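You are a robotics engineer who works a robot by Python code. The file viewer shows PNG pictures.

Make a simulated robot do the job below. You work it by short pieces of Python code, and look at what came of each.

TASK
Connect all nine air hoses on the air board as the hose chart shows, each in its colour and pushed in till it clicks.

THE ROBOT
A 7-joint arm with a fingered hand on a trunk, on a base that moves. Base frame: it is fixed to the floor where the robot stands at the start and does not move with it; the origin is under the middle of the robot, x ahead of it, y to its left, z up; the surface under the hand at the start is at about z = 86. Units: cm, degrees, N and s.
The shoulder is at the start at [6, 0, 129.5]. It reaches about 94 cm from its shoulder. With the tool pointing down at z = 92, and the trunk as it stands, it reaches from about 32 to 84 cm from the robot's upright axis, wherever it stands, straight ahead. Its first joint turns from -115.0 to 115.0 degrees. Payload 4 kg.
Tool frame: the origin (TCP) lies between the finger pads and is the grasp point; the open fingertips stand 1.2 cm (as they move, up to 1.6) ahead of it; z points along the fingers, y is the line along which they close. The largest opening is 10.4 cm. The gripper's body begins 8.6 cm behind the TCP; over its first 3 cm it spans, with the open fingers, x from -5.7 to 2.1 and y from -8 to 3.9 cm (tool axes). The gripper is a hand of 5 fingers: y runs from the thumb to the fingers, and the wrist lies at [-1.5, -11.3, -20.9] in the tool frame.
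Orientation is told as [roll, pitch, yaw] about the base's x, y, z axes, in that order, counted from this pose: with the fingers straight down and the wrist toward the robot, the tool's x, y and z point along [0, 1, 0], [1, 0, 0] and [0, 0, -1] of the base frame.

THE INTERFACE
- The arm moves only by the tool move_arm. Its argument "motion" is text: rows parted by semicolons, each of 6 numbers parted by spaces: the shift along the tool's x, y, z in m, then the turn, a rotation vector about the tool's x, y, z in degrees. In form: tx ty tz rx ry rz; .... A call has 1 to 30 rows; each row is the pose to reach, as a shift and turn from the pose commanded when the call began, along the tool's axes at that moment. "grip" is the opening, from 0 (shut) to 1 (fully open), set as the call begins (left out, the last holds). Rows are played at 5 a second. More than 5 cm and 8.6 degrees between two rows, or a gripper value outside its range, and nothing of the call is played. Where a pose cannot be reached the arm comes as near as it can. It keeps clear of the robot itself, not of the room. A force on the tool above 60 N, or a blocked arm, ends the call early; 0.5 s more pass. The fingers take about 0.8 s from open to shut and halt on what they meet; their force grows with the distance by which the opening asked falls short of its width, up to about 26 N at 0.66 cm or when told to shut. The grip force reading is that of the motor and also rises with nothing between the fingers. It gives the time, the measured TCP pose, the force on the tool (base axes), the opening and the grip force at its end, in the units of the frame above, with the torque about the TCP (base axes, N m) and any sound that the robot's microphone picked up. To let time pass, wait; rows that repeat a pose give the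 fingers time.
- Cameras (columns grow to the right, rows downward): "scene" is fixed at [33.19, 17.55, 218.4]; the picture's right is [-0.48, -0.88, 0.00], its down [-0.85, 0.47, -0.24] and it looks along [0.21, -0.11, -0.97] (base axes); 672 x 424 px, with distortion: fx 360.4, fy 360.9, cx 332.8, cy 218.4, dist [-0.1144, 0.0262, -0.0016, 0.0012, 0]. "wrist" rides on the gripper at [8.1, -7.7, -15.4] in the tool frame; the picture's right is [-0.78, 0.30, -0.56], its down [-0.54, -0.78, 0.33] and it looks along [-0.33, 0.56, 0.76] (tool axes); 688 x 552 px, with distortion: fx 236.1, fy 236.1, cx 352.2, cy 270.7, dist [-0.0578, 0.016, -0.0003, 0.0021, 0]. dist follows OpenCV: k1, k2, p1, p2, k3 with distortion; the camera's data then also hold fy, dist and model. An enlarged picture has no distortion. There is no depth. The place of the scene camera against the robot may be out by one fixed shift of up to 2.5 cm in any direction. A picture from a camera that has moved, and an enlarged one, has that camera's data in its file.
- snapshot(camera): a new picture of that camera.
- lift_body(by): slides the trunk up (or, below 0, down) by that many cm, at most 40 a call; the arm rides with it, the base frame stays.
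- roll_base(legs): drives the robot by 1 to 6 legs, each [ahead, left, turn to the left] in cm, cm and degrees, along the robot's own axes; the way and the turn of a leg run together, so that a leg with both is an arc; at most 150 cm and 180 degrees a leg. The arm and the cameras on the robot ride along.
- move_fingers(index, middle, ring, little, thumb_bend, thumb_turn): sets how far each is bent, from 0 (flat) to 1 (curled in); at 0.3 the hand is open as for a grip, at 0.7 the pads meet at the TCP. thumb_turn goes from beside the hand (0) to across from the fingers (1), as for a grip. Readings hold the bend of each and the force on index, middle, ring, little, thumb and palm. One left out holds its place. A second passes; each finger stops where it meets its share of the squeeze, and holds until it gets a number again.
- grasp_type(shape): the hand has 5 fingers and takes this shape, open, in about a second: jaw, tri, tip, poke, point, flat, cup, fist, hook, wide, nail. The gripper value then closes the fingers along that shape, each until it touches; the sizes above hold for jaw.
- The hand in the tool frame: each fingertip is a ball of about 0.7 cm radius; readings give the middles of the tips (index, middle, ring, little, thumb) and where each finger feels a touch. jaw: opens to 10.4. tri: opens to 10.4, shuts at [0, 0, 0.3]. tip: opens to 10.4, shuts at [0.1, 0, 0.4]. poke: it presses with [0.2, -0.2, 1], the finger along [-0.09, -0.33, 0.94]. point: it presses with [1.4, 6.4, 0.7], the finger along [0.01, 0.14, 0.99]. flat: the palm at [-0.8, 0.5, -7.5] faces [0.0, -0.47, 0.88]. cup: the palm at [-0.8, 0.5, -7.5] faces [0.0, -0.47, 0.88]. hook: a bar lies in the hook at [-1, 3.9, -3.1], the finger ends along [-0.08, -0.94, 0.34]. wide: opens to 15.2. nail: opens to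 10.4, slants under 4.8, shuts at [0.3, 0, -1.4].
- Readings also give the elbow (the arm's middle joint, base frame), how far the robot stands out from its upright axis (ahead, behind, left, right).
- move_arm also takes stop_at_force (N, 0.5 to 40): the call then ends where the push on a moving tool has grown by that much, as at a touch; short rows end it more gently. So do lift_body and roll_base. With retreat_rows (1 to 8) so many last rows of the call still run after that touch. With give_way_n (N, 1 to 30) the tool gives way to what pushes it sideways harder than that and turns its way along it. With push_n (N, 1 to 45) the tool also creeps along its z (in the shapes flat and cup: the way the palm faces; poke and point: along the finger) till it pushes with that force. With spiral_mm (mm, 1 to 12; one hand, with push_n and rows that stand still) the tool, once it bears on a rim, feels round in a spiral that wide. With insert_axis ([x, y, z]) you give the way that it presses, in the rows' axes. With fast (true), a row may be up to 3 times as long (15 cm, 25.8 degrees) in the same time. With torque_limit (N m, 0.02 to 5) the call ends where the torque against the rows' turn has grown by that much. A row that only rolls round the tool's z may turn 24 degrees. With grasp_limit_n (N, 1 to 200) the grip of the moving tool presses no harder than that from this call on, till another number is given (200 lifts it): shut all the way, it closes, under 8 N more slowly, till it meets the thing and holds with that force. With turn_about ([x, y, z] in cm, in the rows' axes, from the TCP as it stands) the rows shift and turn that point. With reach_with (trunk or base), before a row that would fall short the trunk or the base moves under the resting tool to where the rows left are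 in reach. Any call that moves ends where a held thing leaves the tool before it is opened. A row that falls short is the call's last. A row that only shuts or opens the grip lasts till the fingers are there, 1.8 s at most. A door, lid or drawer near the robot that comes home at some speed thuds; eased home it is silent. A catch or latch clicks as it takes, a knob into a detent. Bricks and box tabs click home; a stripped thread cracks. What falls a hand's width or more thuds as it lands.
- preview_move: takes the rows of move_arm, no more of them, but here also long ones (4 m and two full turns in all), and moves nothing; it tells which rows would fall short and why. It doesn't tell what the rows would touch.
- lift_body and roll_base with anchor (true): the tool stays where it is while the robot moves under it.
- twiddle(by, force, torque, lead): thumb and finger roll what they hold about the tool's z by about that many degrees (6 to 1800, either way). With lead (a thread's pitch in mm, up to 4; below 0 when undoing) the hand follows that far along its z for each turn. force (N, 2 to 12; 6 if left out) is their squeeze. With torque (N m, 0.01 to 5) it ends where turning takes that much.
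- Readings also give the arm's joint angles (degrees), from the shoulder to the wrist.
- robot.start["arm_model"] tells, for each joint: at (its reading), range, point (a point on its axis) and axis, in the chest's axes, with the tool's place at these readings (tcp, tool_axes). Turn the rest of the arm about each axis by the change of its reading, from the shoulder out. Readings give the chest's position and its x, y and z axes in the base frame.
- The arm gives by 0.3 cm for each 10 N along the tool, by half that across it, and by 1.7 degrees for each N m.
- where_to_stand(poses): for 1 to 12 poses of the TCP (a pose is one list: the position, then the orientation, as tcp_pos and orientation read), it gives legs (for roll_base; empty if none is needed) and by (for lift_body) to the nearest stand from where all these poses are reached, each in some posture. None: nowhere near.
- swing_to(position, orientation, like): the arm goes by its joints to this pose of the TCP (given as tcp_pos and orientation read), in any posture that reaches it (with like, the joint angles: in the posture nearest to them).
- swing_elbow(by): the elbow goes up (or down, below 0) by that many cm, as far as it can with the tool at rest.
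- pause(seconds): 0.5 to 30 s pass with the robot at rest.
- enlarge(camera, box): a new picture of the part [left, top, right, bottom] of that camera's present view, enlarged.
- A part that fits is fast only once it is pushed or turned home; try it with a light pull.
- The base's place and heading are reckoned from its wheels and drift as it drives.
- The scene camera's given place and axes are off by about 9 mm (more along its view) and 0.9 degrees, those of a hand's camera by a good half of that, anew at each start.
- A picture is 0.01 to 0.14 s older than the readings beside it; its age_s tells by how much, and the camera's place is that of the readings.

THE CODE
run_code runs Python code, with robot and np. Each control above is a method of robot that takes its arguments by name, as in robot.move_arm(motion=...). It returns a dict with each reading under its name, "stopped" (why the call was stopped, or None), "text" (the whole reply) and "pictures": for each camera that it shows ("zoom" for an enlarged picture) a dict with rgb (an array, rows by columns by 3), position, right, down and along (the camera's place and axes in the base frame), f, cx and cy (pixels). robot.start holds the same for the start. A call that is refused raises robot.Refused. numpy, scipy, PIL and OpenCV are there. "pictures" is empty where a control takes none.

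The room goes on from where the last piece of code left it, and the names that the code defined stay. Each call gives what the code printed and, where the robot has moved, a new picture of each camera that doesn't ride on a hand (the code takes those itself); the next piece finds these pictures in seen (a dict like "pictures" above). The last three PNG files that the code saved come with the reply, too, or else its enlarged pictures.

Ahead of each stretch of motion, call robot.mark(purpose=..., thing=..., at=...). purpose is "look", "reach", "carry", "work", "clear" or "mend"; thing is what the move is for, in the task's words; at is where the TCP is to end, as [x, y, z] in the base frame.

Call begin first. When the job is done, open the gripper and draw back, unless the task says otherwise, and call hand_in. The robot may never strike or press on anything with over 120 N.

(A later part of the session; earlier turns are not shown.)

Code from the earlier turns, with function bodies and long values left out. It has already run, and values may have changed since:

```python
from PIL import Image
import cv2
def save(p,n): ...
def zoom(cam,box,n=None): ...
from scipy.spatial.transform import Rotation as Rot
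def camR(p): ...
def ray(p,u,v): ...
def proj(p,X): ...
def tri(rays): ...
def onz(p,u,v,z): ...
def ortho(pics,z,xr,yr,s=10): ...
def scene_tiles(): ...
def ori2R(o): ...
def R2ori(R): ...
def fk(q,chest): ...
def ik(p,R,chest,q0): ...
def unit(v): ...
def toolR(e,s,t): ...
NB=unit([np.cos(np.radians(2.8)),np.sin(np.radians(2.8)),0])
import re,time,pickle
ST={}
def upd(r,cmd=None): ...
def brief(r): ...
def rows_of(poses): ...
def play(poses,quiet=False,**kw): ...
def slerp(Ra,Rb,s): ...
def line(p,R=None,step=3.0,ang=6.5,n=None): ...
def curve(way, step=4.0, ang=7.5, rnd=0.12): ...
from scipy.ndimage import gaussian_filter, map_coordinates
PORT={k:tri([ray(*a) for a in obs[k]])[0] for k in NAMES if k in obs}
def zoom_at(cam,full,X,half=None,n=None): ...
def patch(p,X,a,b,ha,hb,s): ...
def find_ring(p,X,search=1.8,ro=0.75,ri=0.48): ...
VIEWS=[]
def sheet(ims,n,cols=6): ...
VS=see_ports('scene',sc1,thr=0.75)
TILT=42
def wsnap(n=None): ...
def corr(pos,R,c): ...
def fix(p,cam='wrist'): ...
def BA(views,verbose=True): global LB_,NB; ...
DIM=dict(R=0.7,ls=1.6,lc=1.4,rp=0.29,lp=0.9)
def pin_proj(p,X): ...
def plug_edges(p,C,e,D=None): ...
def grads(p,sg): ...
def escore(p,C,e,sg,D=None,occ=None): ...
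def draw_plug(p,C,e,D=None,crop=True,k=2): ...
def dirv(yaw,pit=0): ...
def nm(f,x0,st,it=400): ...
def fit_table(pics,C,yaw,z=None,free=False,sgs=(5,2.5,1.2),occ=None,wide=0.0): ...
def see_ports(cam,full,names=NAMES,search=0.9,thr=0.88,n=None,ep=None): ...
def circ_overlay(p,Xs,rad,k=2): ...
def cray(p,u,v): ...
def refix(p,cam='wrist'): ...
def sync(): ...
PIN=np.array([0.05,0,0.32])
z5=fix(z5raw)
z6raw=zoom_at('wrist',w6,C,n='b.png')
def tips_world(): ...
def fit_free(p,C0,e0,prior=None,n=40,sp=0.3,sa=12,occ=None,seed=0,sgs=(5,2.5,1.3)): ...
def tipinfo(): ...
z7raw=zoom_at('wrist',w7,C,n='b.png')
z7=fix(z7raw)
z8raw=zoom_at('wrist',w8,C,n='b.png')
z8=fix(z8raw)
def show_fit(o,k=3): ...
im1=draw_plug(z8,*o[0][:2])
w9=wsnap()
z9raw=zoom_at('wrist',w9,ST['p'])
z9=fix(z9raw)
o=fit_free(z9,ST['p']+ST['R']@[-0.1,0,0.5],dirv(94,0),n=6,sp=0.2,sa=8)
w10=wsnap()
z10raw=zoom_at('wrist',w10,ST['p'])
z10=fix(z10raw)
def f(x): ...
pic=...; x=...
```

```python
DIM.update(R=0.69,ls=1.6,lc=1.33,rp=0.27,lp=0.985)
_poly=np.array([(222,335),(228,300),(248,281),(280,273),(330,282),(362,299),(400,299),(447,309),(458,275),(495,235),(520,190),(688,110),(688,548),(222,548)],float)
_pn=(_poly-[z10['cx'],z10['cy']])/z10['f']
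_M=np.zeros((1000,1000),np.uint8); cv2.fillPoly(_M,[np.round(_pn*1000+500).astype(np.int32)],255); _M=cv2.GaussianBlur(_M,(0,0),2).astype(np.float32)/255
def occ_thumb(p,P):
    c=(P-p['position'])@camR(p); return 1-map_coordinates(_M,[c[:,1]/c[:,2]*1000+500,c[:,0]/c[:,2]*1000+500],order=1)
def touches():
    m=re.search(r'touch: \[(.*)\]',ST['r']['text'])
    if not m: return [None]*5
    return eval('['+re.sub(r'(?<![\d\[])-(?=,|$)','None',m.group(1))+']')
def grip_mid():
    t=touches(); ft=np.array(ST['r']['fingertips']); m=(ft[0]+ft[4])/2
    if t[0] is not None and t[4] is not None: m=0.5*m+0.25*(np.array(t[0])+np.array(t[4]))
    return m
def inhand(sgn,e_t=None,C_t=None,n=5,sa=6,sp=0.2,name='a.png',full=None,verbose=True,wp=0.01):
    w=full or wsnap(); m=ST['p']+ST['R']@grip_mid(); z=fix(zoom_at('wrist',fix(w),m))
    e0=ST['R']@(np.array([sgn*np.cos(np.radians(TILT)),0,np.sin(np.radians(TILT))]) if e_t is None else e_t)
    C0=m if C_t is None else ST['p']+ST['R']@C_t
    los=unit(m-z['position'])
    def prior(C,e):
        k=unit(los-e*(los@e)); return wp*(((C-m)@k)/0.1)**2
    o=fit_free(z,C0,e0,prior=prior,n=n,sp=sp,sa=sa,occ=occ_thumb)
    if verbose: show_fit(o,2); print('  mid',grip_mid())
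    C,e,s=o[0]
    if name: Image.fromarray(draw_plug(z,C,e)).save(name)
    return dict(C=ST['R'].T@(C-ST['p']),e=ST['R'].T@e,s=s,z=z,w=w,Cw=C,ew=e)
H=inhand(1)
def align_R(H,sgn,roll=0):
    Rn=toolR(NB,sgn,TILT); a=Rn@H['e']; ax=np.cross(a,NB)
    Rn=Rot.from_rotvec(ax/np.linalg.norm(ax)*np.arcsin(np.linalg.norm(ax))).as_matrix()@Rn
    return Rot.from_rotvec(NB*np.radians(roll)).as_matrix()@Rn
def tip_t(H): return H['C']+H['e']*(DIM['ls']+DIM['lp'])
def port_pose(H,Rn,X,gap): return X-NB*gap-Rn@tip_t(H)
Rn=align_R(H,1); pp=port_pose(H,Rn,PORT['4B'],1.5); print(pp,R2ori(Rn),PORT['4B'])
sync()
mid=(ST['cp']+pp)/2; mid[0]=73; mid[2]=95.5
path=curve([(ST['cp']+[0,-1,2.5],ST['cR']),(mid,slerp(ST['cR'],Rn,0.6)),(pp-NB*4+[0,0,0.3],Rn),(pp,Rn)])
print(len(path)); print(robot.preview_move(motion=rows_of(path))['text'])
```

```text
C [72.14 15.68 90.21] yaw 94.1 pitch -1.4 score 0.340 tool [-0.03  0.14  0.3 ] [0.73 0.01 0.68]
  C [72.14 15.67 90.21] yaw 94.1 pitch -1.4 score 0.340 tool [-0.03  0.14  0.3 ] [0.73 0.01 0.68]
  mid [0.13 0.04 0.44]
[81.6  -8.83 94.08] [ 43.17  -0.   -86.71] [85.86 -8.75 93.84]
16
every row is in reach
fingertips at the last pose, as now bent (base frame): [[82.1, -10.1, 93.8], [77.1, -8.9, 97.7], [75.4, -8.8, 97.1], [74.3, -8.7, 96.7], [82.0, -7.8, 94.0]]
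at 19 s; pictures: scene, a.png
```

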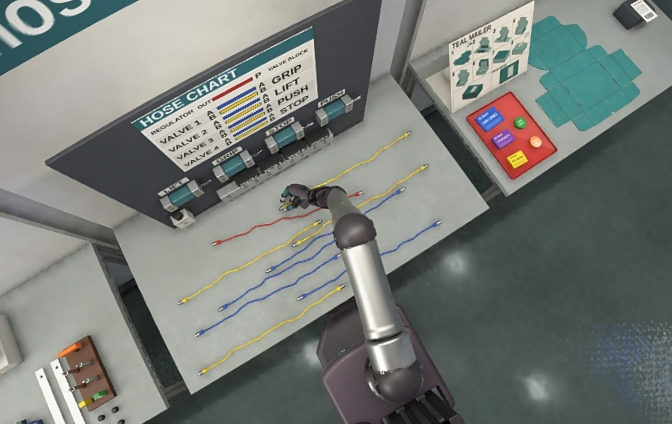

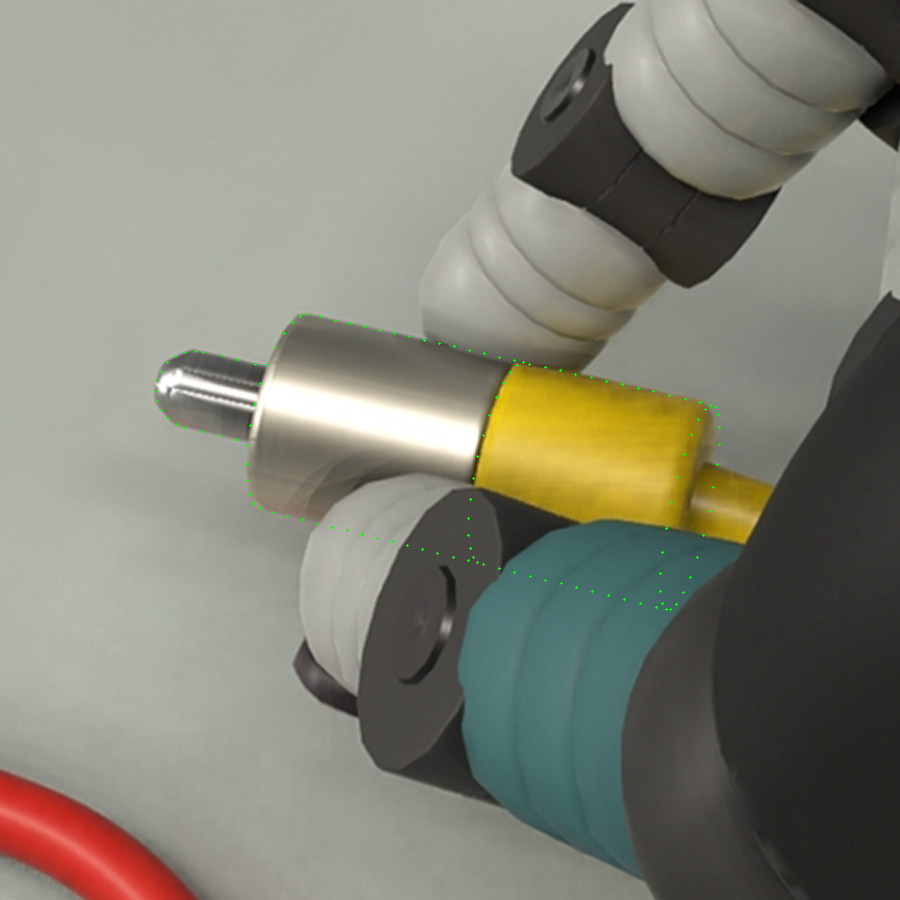

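```python
robot.mark(purpose='carry',thing='yellow hose to valve 4 B',at=(pp+NB*2.5).tolist())
r=play(path); tipinfo()
w11=wsnap('b.png'); v=see_ports('wrist',w11,n='c.png',search=1.2); print(list(v['obs']))
H=inhand(1,H['e'],H['C'],full=w11)
```

```text
t 22.4 p [76.95, -7.48, 94.66] o [42.8, -0.1, -81.2] F [0.6, 1.6, -0.4] w 0.0 gf 10.9 ff [0.0, 0.0, 0.1, 0.0, 0.0, 0.0] q [-6.4, 77.7, -26.9, 77.2, 42.2, -17.6, 61.0] stop stopped in row 15: the held thing left the tool; the commanded pose is now the measured one ["joints allow a turn about the tool's z of: [150.0, -280.0]", 'stopped in row 15: the held thing left the tool; the commanded pose is now the measured one']
  tips tool [0.18, 0.48, 0.54] [0.15, -0.65, 0.3] world [77.52 -7.88 94.39] [77.16 -6.79 94.54] gap 1.16 bend [0.68, 0.93, 0.95, 0.96, 0.7, 1.0]
['2B', '3A', '3B', '4A', '4B', 'PA', 'PB']
  C [76.54 -6.55 95.42] yaw -28.5 pitch -49.8 score 0.178 tool [ 0.32 -0.98 -0.74] [-0.14  0.39  0.91]
  C [76.53 -6.54 95.44] yaw -29.1 pitch -50.0 score 0.178 tool [ 0.33 -0.99 -0.76] [-0.15  0.39  0.91]
  mid [ 0.16 -0.09  0.42]
at 23 s; pictures: scene, b.png, c.png, a.png
```

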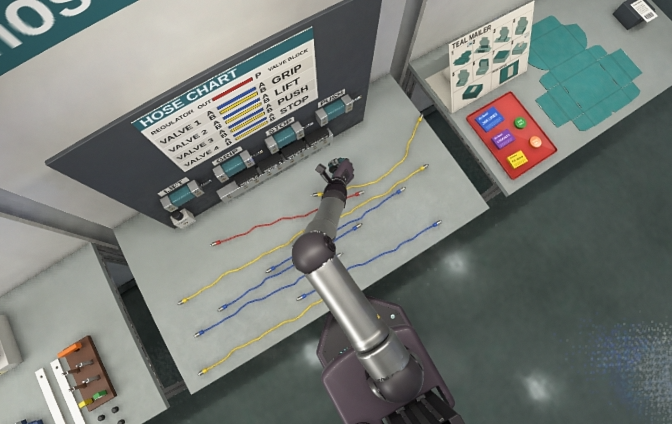

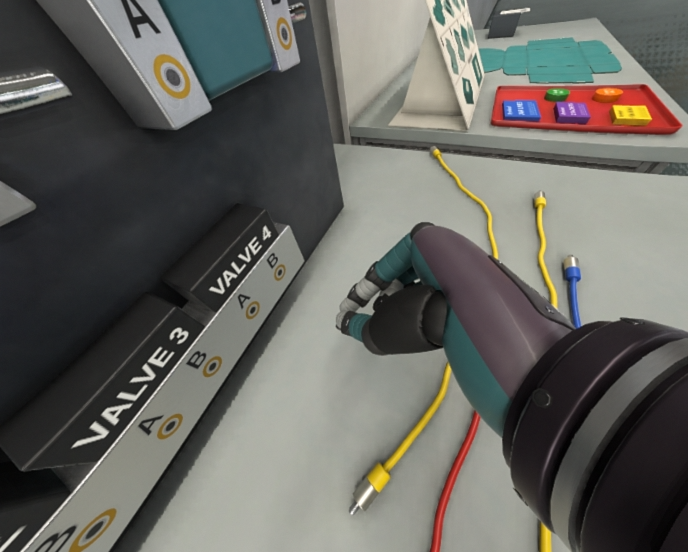

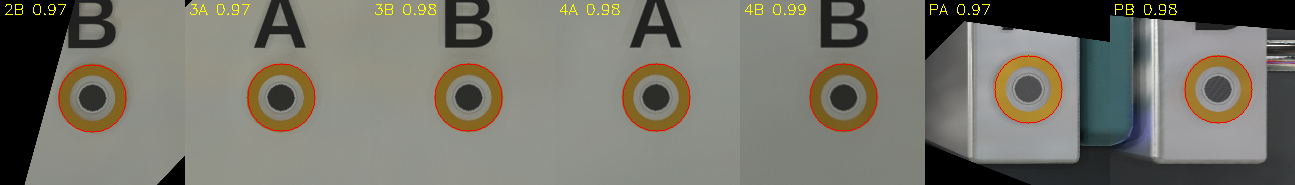

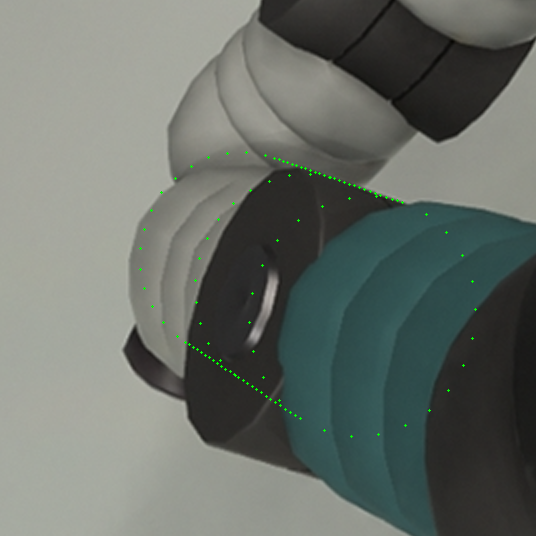

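```python
VIEWS.append(v)
def BA2(**k): return BA([VS]+VIEWS,**k)
s=BA2()
def table_map(n='a.png',xr=(25,95),yr=(-60,82),s=8.5):
    f=robot.snapshot(camera='scene')['pictures']['scene']
    T=[fix(t,'scene') for t in [f]+scene_tiles()]
    Image.fromarray(ortho(T,86.6,xr,yr,s)).save(n); return f
scf=table_map()
```

```text
psi,depths,heights [  2.82  85.03  85.04  85.05  94.03  94.02 109.5 ] sd [0.14 0.06 0.06 0.05 0.1  0.1  0.09]
lat [ 45.76  27.28  20.49  16.09  10.8    6.4    1.11  -3.29  -8.59 -12.99  43.67  33.88  24.69  14.9    5.71  -4.09 -13.31 -23.1 ]
wrist [-0.4   0.1  -0.05  0.11 -0.02  0.14] sd [0.06 0.08 0.11 0.04 0.06 0.08] scene [-0.38 -0.15 -0.04  1.22  0.05  0.31]
rms [0.1 0.1 0.2 0.2 0.2 0.2]
at 23 s; pictures: a.png
```

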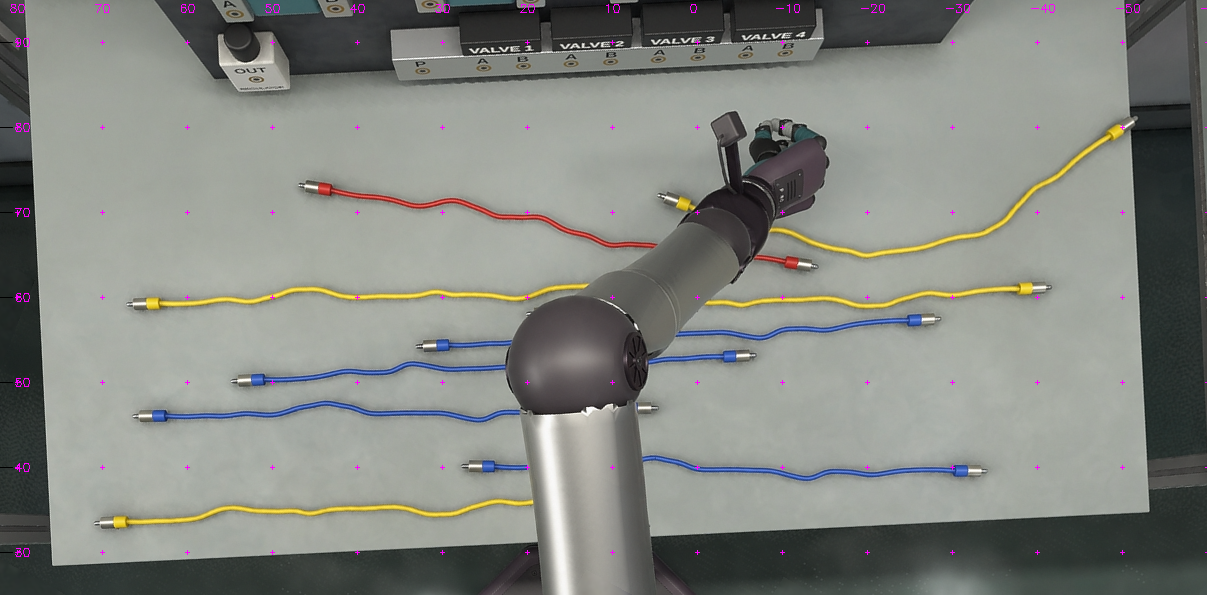

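```python
def cam_crop(p,c=(-0.02,0.165),h=0.13,s=2400):
    g=np.arange(-h,h,1/s); A,B=np.meshgrid(g+c[0],g+c[1])
    im=cv2.remap(p['rgb'],(A*p['f']+p['cx']).astype(np.float32),(B*p['f']+p['cy']).astype(np.float32),cv2.INTER_CUBIC)
    for k in range(0,im.shape[0],78): im[k,:]=im[k,:]*0.6; im[:,k]=im[:,k]*0.6
    return im
print((np.array([320,260])-[z10['cx'],z10['cy']])/z10['f'])
sheet([cam_crop(p,c=(-0.015,0.185)) for p in (z7raw,z8raw,z9raw,z10raw,H['z'],z6raw)],'a.png',3)
print(r['text'])
```

```text
[-0.02  0.18]
t: 22.4
tcp_pos: [76.95, -7.48, 94.66]
orientation: [42.8, -0.1, -81.2]
contact_force: [0.6, 1.6, -0.4]
ft_torque: [-0.03, 0.01, -0.04]
width: 0.0
grasp_force: 10.9
shape: tip
bend: [0.68, 0.93, 0.95, 0.96, 0.7, 1.0]
finger forces: [0.0, 0.0, 0.1, 0.0, 0.0, 0.0]
fingertips: [[0.18, 0.48, 0.54], [-0.91, -0.35, -4.79], [-2.48, -0.71, -5.59], [-3.58, -0.84, -6.28], [0.15, -0.65, 0.3]]
joint angles: [-6.4, 77.7, -26.9, 77.2, 42.2, -17.6, 61.0]
elbow: [44.25, 15.29, 137.44]
joints allow a turn about the tool's z of: [150.0, -280.0]
trunk travel left (down, up): [-87.6, 11.4]
robot x, y, heading: [4.46, 11.12, -0.2]
stands out: [74.3, 27.6, 27.6, 27.6]
chest position: [4.44, 11.32, 129.69]
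chest axes: [[1.0, 0.0007, -0.0016], [-0.0007, 1.0, 0.0002], [0.0016, -0.0002, 1.0]]
stopped in row 15: the held thing left the tool; the commanded pose is now the measured one
at 23 s; pictures: a.png
```

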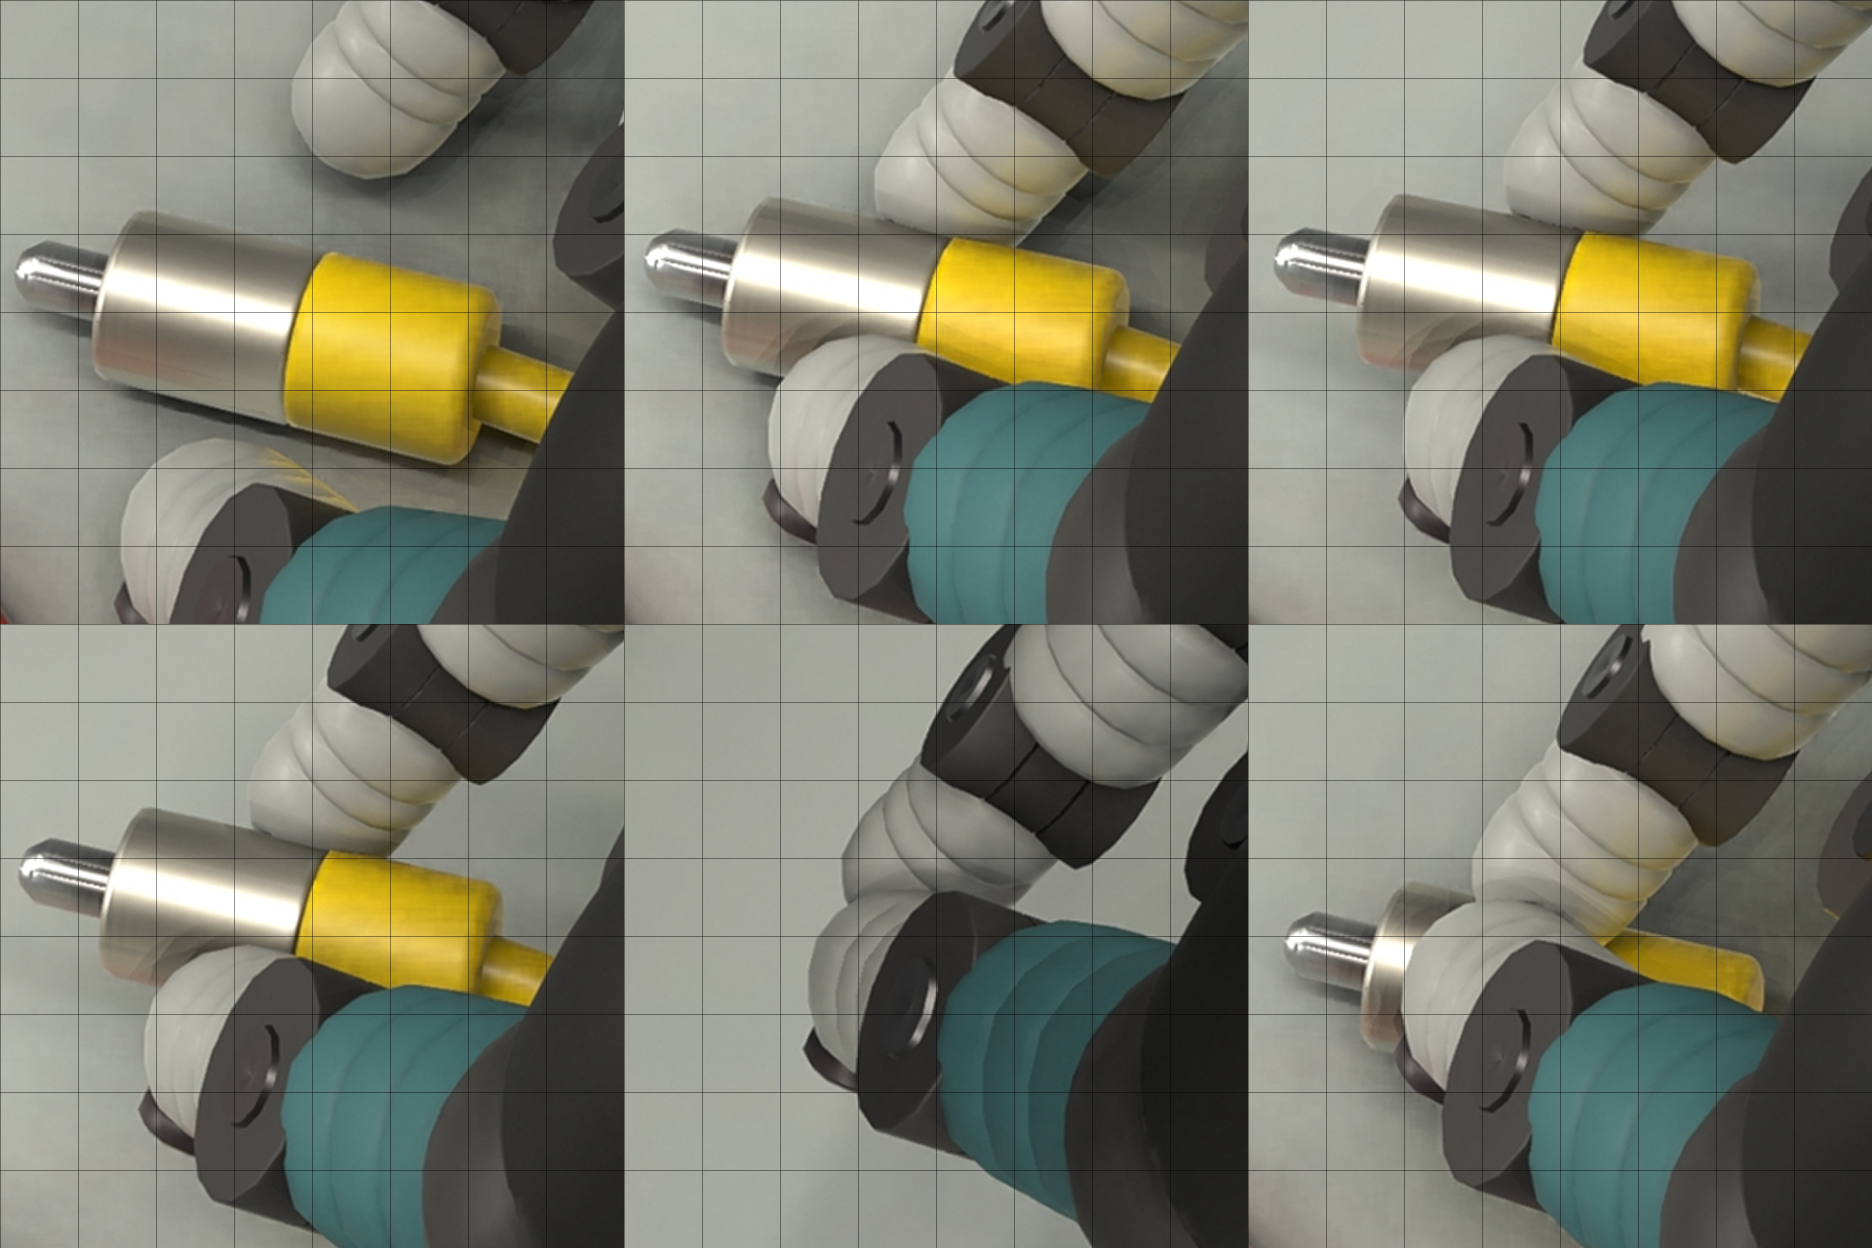

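```python
ZP=86.7
def meas_wrist(P0,yaw,wide=1.0,w=None,z=None):
    w=w or wsnap(); zz=fix(zoom_at('wrist',fix(w),P0)); o=fit_table([zz],np.array(P0,float),yaw,z=z or ZP,wide=wide); return o,zz
def meas_scene(P0,yaw,wide=1.0,z=None):
    zz=fix(zoom_at('scene',fix(scf,'scene'),P0,half=40),'scene'); o=fit_table([zz],np.array(P0,float),yaw,z=z or ZP,wide=wide); return o,zz
o1,za_=meas_wrist([71.3,2.3,ZP],70); o2,zb_=meas_scene([71.3,2.3,ZP],70); print(o1,o2)
sheet([cv2.resize(draw_plug(za_,*o1[:2]),(400,400)),cv2.resize(draw_plug(zb_,*o2[:2],k=4),(400,400))],'a.png')
```

```text
(array([71.21,  2.31, 86.7 ]), array([0.34, 0.94, 0.  ]), np.float64(70.08576255064571), np.float64(0.4735402688710633)) (array([71.22,  2.27, 86.7 ]), array([0.34, 0.94, 0.  ]), np.float64(70.0926657142775), np.float64(0.4438542701761012))
at 23 s; pictures: a.png
```

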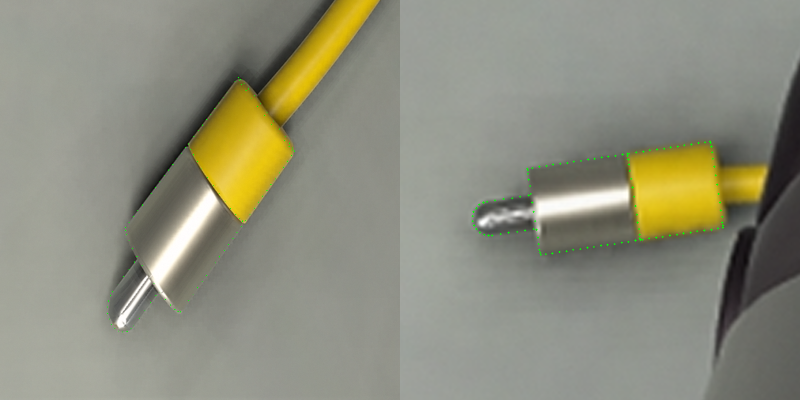

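```python
def grasp_pose(C,e,sgn,along=0.0,h=0.0,t=None):
    Rg=toolR(e,sgn,t or TILT); p=C+e*along-Rg@PIN; p[2]=(87.2 if sgn>0 else ZB)+h+(C[2]-ZP); return p,Rg
ZB=87.28
def close_on(C,e,sgn,along=0.0,press=0.25,lim=5,name='b.png'):
    w=wsnap(); z=fix(zoom_at('wrist',fix(w),C)); yaw=np.degrees(np.arctan2(e[1],e[0]))
    o=fit_table([z],C,yaw,z=C[2],wide=0.4); print('  seen',o[0],round(o[2],1),round(o[3],2),'expected',C,round(yaw,1))
    if name: Image.fromarray(draw_plug(z,*o[:2],k=1)).save(name)
    if o[3]>0.27 and np.linalg.norm(o[0]-C)<0.7: C=o[0]
    sync(); p,Rg=grasp_pose(C,e,sgn,along,-press)
    r=play([(p,ST['cR'])]*7,grip=0.0,grasp_limit_n=lim); tipinfo(); return r
C,e=o1[0],o1[1]
robot.mark(purpose='mend',thing='dropped yellow hose plug',at=[71.2,2.2,87])
sync(); p,Rg=grasp_pose(C,e,1,h=0.25)
path=curve([(p+[0.5,-1.5,5],slerp(ST['cR'],Rg,0.9)),(p+[0,0,2.2],Rg),(p,Rg)],step=3)
r=play(path,grip=0.25); tipinfo()
r=close_on(C,e,1)
robot.mark(purpose='carry',thing='yellow hose to valve 3 B',at=[83,1.3,94.2])
r=play([(ST['cp']+[0,0,h],ST['cR']) for h in (0.6,1.6,2.8,3.6)]); tipinfo()
H=inhand(1); print(ST['r']['ft_torque'])
```

```text
t 25.4 p [71.09, 2.02, 87.31] o [42.1, 0.0, -19.5] F [0.5, -0.2, 0.0] w 2.42 gf 0.1 ff [0.1, 0.1, 0.0, 0.1, 0.0, 0.0] q [26.8, 83.1, 4.4, 72.8, -67.4, -36.9, 81.6] stop None ["joints allow a turn about the tool's z of: [130.0, -70.0]"]
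  tips tool [0.0, 1.92, 0.33] [-0.04, -2.03, 0.34] world [72.97  1.59 87.07] [69.24  2.88 87.03] gap 3.95 bend [0.6, 0.93, 0.95, 0.96, 0.61, 1.0]
  seen [71.1   2.41 86.7 ] 69.8 0.49 expected [71.21  2.31 86.7 ] 70.1
t 27.1 p [71.0, 2.09, 87.23] o [42.1, -0.1, -19.6] F [-0.7, 0.0, 3.8] w 0.63 gf 5.0 ff [6.2, 0.0, 0.0, 0.0, 7.9, 0.0] q [26.7, 83.4, 4.5, 72.8, -66.9, -36.9, 81.1] stop None ['mean force: [-0.68, -0.16, 3.37]', 'touch: [[-0.01, 0.66, 0.49], -, -, -, [-0.14, -1.0, 0.64]]', "joints allow a turn about the tool's z of: [130.0, -70.0]"]
  tips tool [0.12, 1.05, 0.39] [0.08, -1.3, 0.21] world [72.11  2.07 87.02] [69.84  2.71 87.13] gap 2.36 bend [0.66, 0.98, 1.0, 1.0, 0.67, 1.0]
t 28.6 p [71.06, 2.25, 90.65] o [42.0, 0.0, -19.6] F [0.3, -1.2, 0.1] w 0.65 gf 3.2 ff [4.3, 0.0, 0.0, 0.1, 4.3, 0.0] q [26.7, 78.0, 4.6, 77.4, -67.4, -36.3, 82.1] stop None ['touch: [[0.01, 0.61, 0.49], -, -, -, [-0.03, -0.69, 0.38]]', "joints allow a turn about the tool's z of: [30.0, -80.0]"]
  tips tool [0.12, 1.14, 0.41] [-0.04, -1.33, 0.3] world [72.26  2.21 90.43] [69.86  2.86 90.4 ] gap 2.48 bend [0.66, 0.97, 0.99, 1.0, 0.67, 1.0]
  C [70.94  2.41 90.28] yaw 71.7 pitch -0.4 score 0.339 tool [-0.17 -0.17  0.35] [ 0.74 -0.02  0.67]
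  C [70.94  2.41 90.28] yaw 71.7 pitch -0.4 score 0.339 tool [-0.17 -0.17  0.35] [ 0.74 -0.02  0.67]
  mid [ 0.01 -0.07  0.4 ]
[0.04, 0.01, 0.0]
at 29 s; pictures: scene, b.png, a.png
```

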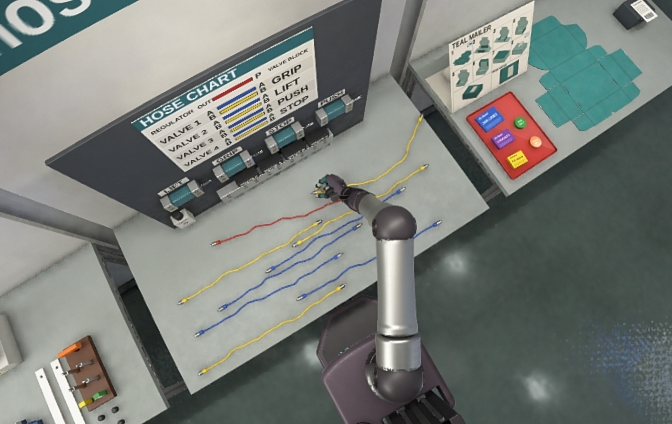

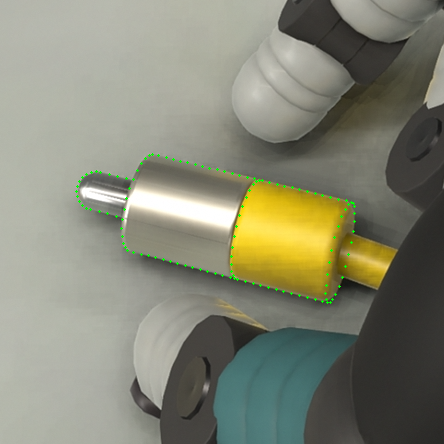

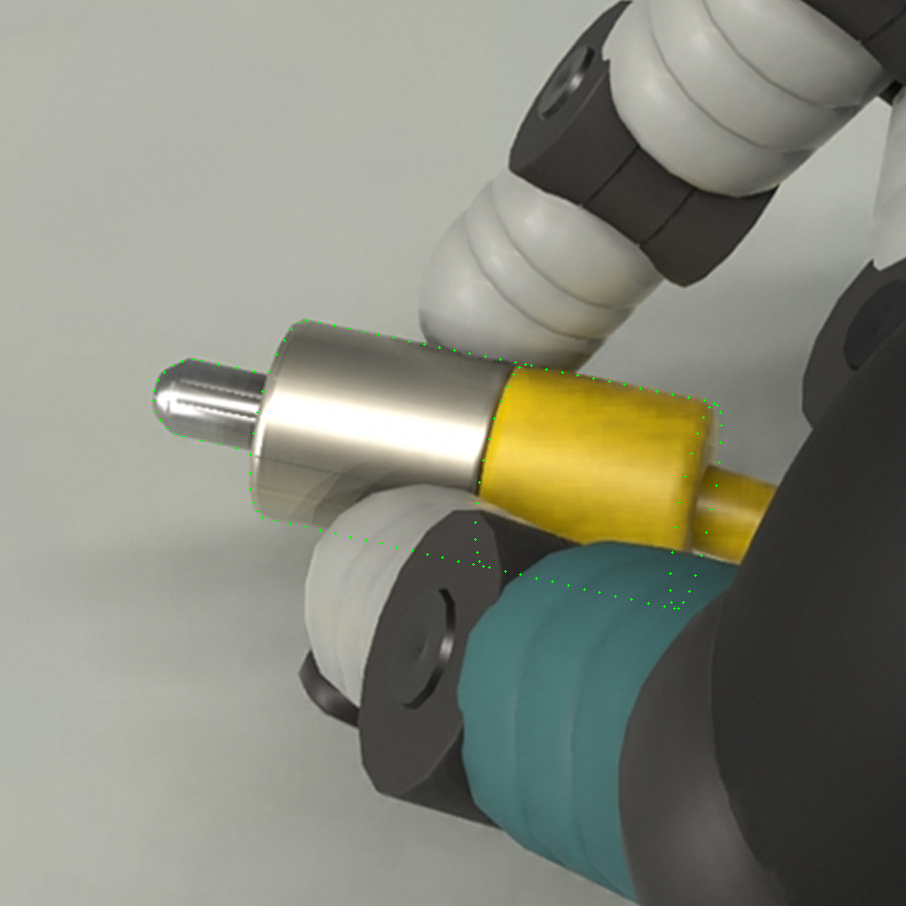

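```python
Rn=align_R(H,1); pp=port_pose(H,Rn,PORT['3B'],1.5); sync()
path=curve([(np.array([76.5,2.5,94.0]),slerp(ST['cR'],Rn,0.7))],step=2.5,ang=6)
r=play(path); tipinfo()
H=inhand(1,H['e'],H['C']); save(H['w'],'b.png')
zoom_at('scene',scf,[75,-10,90],half=70,n='c.png');
```

```text
t 30.3 p [73.5, 2.21, 92.19] o [42.2, 0.3, -41.9] F [-0.3, 0.5, 0.0] w 0.0 gf 3.8 ff [0.1, 0.0, 0.0, 0.0, 0.1, 0.1] q [17.7, 73.9, 2.3, 84.8, -22.9, -32.7, 64.1] stop stopped in row 7: the held thing left the tool; the commanded pose is now the measured one ["joints allow a turn about the tool's z of: [150.0, -130.0]", 'stopped in row 7: the held thing left the tool; the commanded pose is now the measured one']
  tips tool [0.16, 0.49, 0.48] [0.04, -0.77, 0.41] world [74.16  2.21 91.94] [73.13  2.95 91.92] gap 1.27 bend [0.68, 0.93, 0.95, 0.96, 0.7, 1.0]
  C [71.12  2.4  94.89] yaw 11.7 pitch -55.5 score 0.190 tool [ 0.73 -1.91 -2.97] [-0.21  0.34  0.92]
  C [71.88  2.63 93.87] yaw 8.4 pitch -53.2 score 0.170 tool [ 0.55 -1.49 -1.76] [-0.2   0.39  0.9 ]
  mid [ 0.1  -0.14  0.44]
at 31 s; pictures: scene, a.png, b.png, c.png
```

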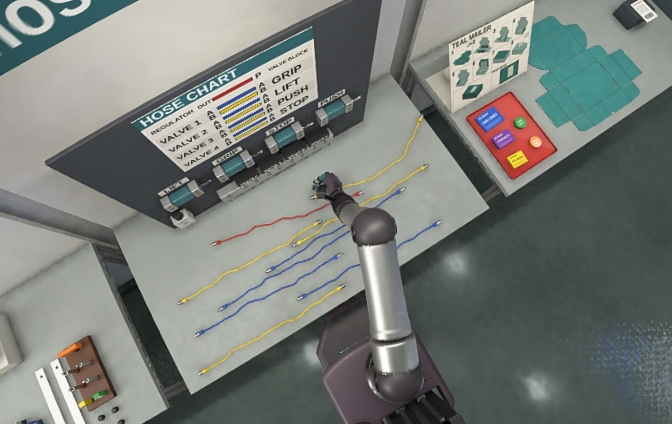

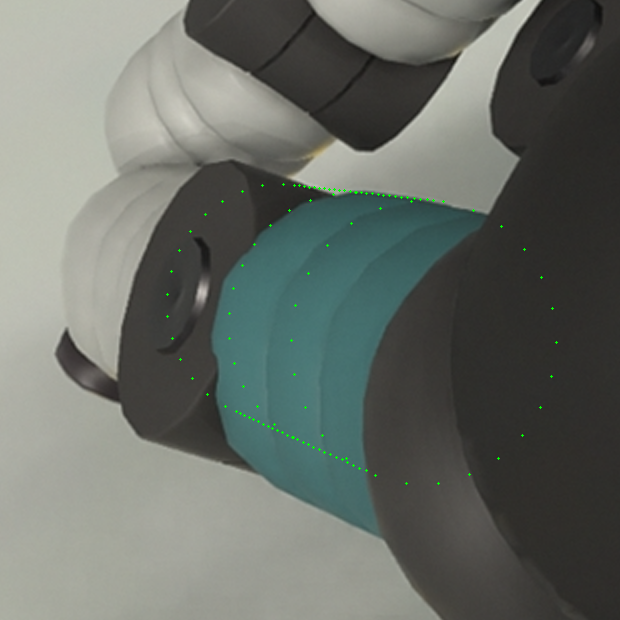

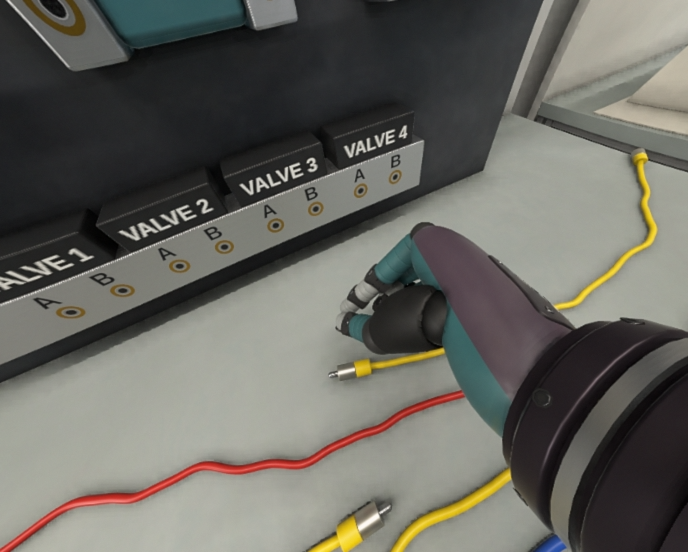

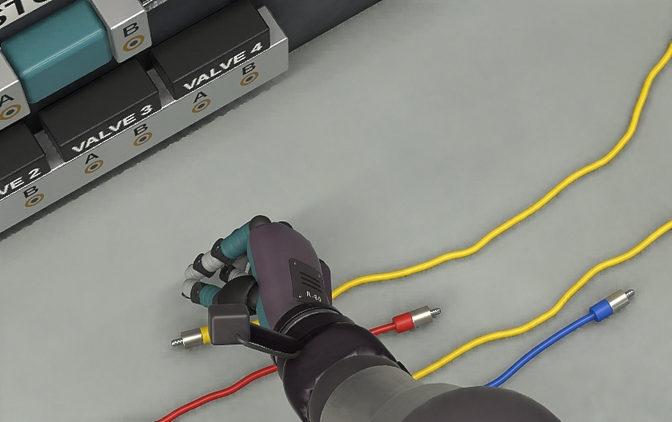

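```python
robot.mark(purpose='mend',thing='dropped yellow hose plug',at=[71.2,2.2,87])
o1,za_=meas_wrist([71.2,2.3,ZP],72,wide=1.6); print(o1)
r=upd(robot.grasp_type(shape='nail')); brief(r); print(r['fingertips'])
C,e=o1[0],o1[1]
Rg=toolR(e,1,36); p=C+[0,0,3.5]-Rg@np.array([0.3,0,-1.2])
r=play(line(p,Rg,n=7),grip=0.25); tipinfo(); print(r['fingertips'])
w=wsnap('a.png'); zz=zoom_at('wrist',w,ST['p']+ST['R']@[0,0,-1.2],n='b.png'); zoom_at('scene',scf,C+[0,0,4],half=30,n='c.png');
```

```text
(array([70.96,  3.64, 86.7 ]), array([0.23, 0.97, 0.  ]), np.float64(76.8685660522881), np.float64(0.45997707226597917))
t 31.5 p [73.4, 2.34, 92.18] o [42.2, 0.3, -41.5] F [-0.2, -1.2, 0.9] w 9.48 gf 0.0 ff [0.0, 0.0, 0.1, 0.1, 0.0, 0.0] q [18.2, 73.9, 2.7, 84.7, -24.2, -32.7, 64.4] stop None []
[[-0.02, 5.45, 0.43], [-0.91, -0.4, -4.75], [-2.36, -0.7, -5.61], [-3.62, -0.8, -6.26], [0.01, -5.6, 0.34]]
t 33.9 p [71.04, 4.04, 89.1] o [35.9, 0.2, -12.9] F [0.5, -0.7, 0.1] w 2.74 gf 0.2 ff [0.1, 0.0, 0.0, 0.0, 0.1, 0.1] q [25.3, 78.5, 6.3, 75.1, -75.1, -31.2, 82.0] stop None ["joints allow a turn about the tool's z of: [130.0, -80.0]"]
  tips tool [0.22, 2.0, -1.37] [0.37, -2.17, -1.44] world [72.85  2.98 90.33] [68.81  3.99 90.49] gap 4.17 bend [0.71, 0.93, 0.95, 0.96, 0.5, 1.0]
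[[0.22, 2.0, -1.37], [-0.87, -0.36, -4.71], [-2.53, -0.7, -5.52], [-3.6, -0.76, -6.2], [0.37, -2.17, -1.44]]
at 34 s; pictures: scene, a.png, b.png, c.png
```

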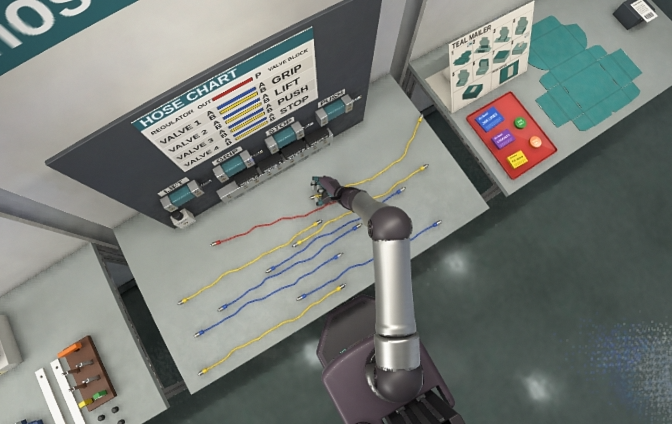

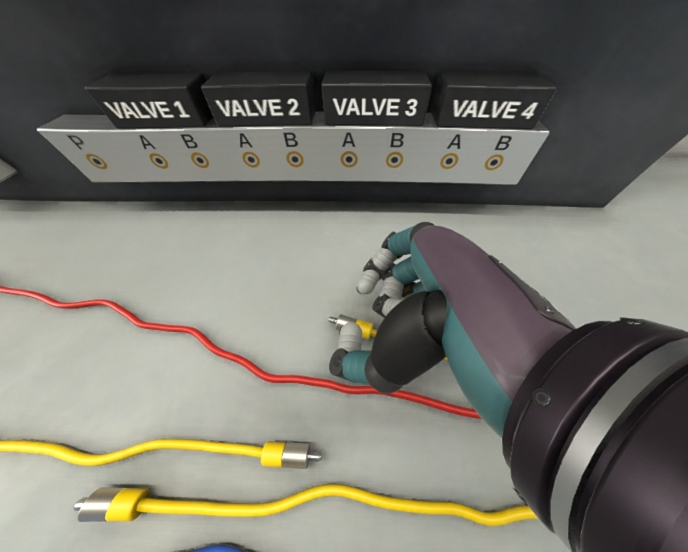

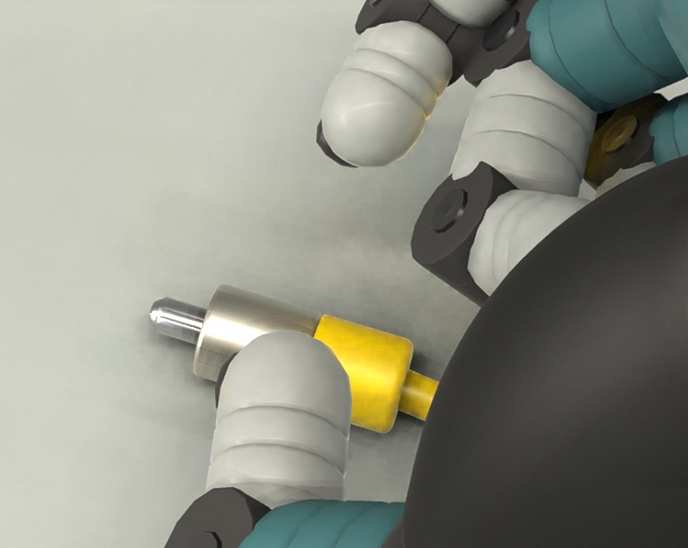

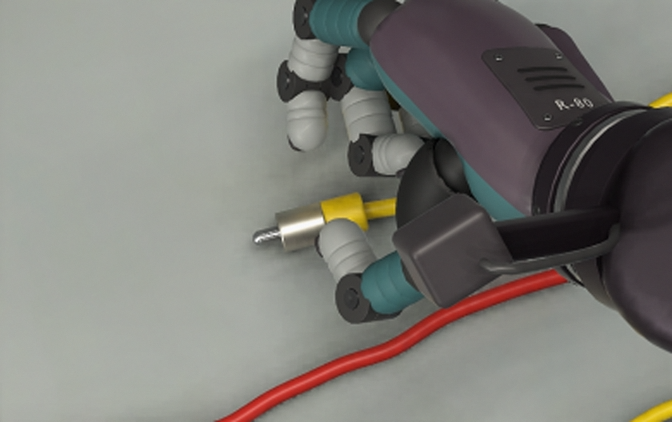

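```python
zs_=fix(zoom_at('scene',scf,C+[0,0,4],half=30),'scene'); zw_=fix(zz)
def tt(a,b):
    X,e_=tri([ray(zw_,*a),ray(zs_,*b)]); return ST['R'].T@(X-ST['p']),np.round(e_[0],2)
print('mid DIP',tt((449,210),(358,157)))
print('mid PIP',tt((503,30),(337,82)))
print('idx tip',tt((374,112),(305,131)))
print('thumb tip',tt((287,395),(340,242)))
print('idx DIP',tt((372,5),(284,79)))
print('thumb IP',tt((212,545),(349,301)))
zoom('wrist',[360,230,460,330],'a.png'); zoom('scene',[305,170,345,205],'b.png');
```

```text
mid DIP (array([ 0.18,  0.12, -3.56]), np.float64(0.03))
mid PIP (array([ 0.07,  2.87, -3.47]), np.float64(0.05))
idx tip (array([ 0.47,  1.96, -1.62]), np.float64(0.08))
thumb tip (array([ 0.33, -2.03, -1.56]), np.float64(0.07))
idx DIP (array([ 0.63,  3.91, -1.23]), np.float64(0.11))
thumb IP (array([ 0.24, -3.84, -0.93]), np.float64(0.15))
at 34 s; pictures: a.png, b.png
```

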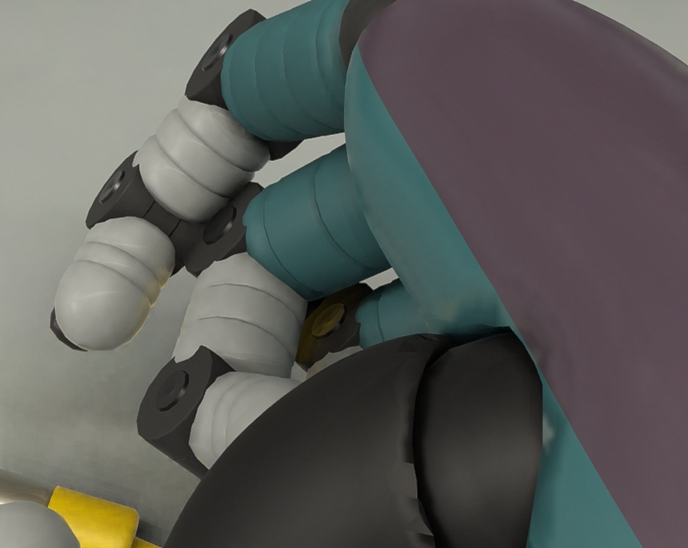

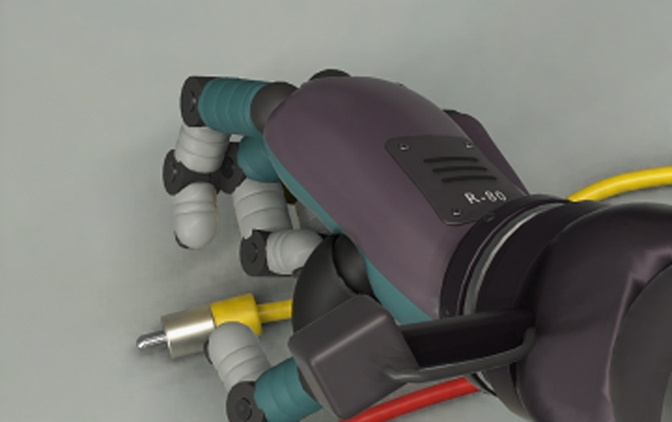

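```python
TILT=31; PIN=np.array([0.3,0,-1.4])
Rg=toolR(e,1,TILT); pg=C-Rg@PIN; sync()
ps=line(pg+[0,0,0.9],Rg,n=3)+[(pg+[0,0,h],Rg) for h in (0.6,0.35,0.15,-0.05,-0.2)]
r=play(ps,stop_at_force=2.0); tipinfo()
w=wsnap(); zz=fix(zoom_at('wrist',w,C,n='b.png')); print(fit_table([zz],C,77,z=ZP,wide=0.4))
zoom_at('scene',scf,C+[0,0,1],half=30,n='c.png');
```

```text
t 36.7 p [71.25, 4.03, 85.58] o [31.1, 0.0, -12.9] F [0.0, -0.6, 2.2] w 2.67 gf 0.0 ff [0.0, 0.3, 0.0, 0.0, 1.4, 0.1] q [23.1, 82.3, 5.5, 72.3, -69.5, -27.9, 75.2] stop stopped in row 8: the force on the tool changed by as much as was asked; the commanded pose now lies on the row's line, as far along as the tool got ['touch: [-, -, -, -, [-0.2, -2.41, -0.7]]', "joints allow a turn about the tool's z of: [120.0, -80.0]", "stopped in row 8: the force on the tool changed by as much as was asked; the commanded pose now lies on the row's line, as far along as the tool got"]
  tips tool [0.27, 2.02, -1.4] [0.18, -2.06, -1.49] world [73.11  3.1  86.92] [69.1   3.89 86.95] gap 4.08 bend [0.71, 0.93, 0.95, 0.96, 0.5, 1.0]
(array([70.79,  3.71, 86.7 ]), array([0.22, 0.98, 0.  ]), np.float64(77.35864305608277), np.float64(0.4831296503539408))
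at 37 s; pictures: scene, b.png, c.png
```

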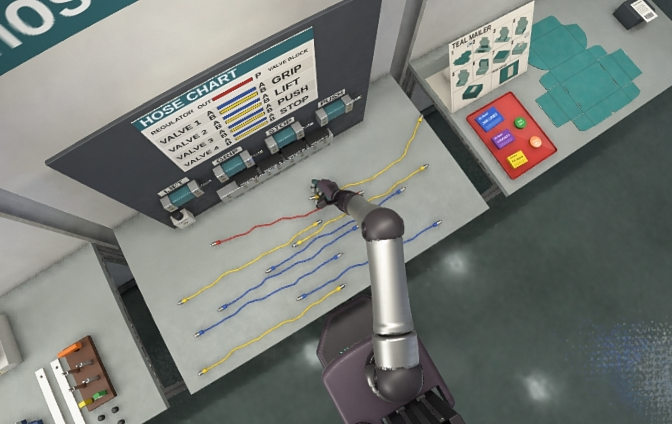

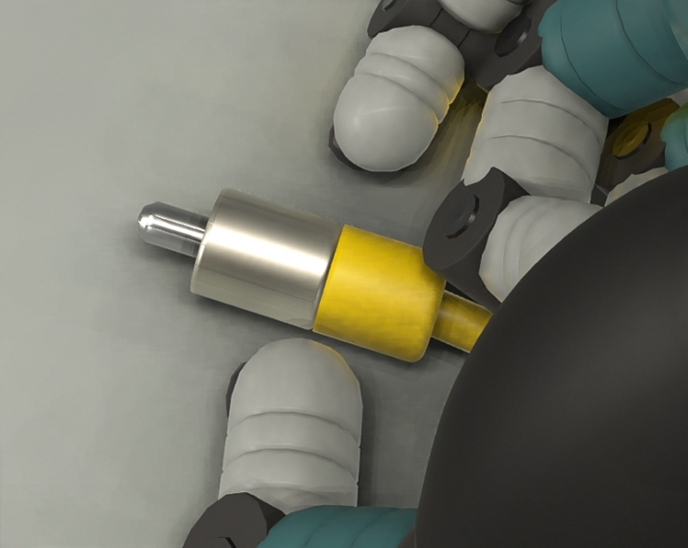

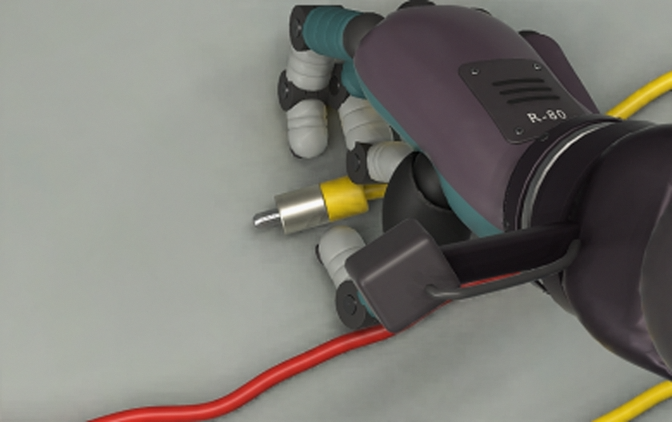

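```python
sync(); p=ST['cp']+[-0.22,0.3,-0.12]
r=play([(p,ST['cR'])]*7,grip=0.0,grasp_limit_n=6); tipinfo()
LOG=[]
def logpic():
    w=wsnap(); z=zoom_at('wrist',w,ST['p']+ST['R']@PIN); LOG.append(z); return z
logpic()
r=play([(ST['cp']+[0,0,h],ST['cR']) for h in (0.6,1.2,1.8)]); tipinfo(); z=logpic()
cc=(np.array([320,275])-[z['cx'],z['cy']])/z['f']; print(cc)
sheet([cam_crop(p,c=cc,h=0.15,s=2000) for p in LOG],'a.png',3)
```

```text
t 38.9 p [71.0, 4.49, 85.49] o [31.2, -0.2, -12.7] F [-3.6, -0.2, 5.9] w 0.58 gf 5.6 ff [12.4, 0.0, 0.0, 0.0, 12.1, 0.0] q [22.9, 82.2, 5.6, 73.0, -68.1, -28.0, 73.8] stop None ['mean force: [-0.71, -0.76, 4.1]', 'touch: [[0.2, 0.5, -1.17], -, -, -, [0.27, -0.96, -1.24]]', "joints allow a turn about the tool's z of: [130.0, -80.0]"]
  tips tool [0.37, 0.79, -1.27] [0.27, -1.48, -1.34] world [71.69  3.98 86.77] [69.45  4.36 86.77] gap 2.27 bend [0.75, 0.98, 1.0, 1.0, 0.5, 1.0]
t 40.1 p [70.9, 4.34, 87.01] o [31.1, -0.1, -12.7] F [-0.2, -0.5, -0.2] w 0.75 gf 2.5 ff [4.0, 0.0, 0.0, 0.1, 4.0, 0.0] q [23.1, 79.6, 5.7, 75.2, -68.7, -27.8, 74.5] stop None ['touch: [[0.32, 0.27, -1.26], -, -, -, [0.15, -1.03, -1.35]]', "joints allow a turn about the tool's z of: [130.0, -80.0]"]
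  tips tool [0.37, 0.79, -1.27] [0.34, -1.63, -1.59] world [71.59  3.84 88.29] [69.19  4.18 88.54] gap 2.44 bend [0.75, 0.98, 0.99, 1.0, 0.5, 1.0]
[0.01 0.16]
at 41 s; pictures: scene, a.png
```

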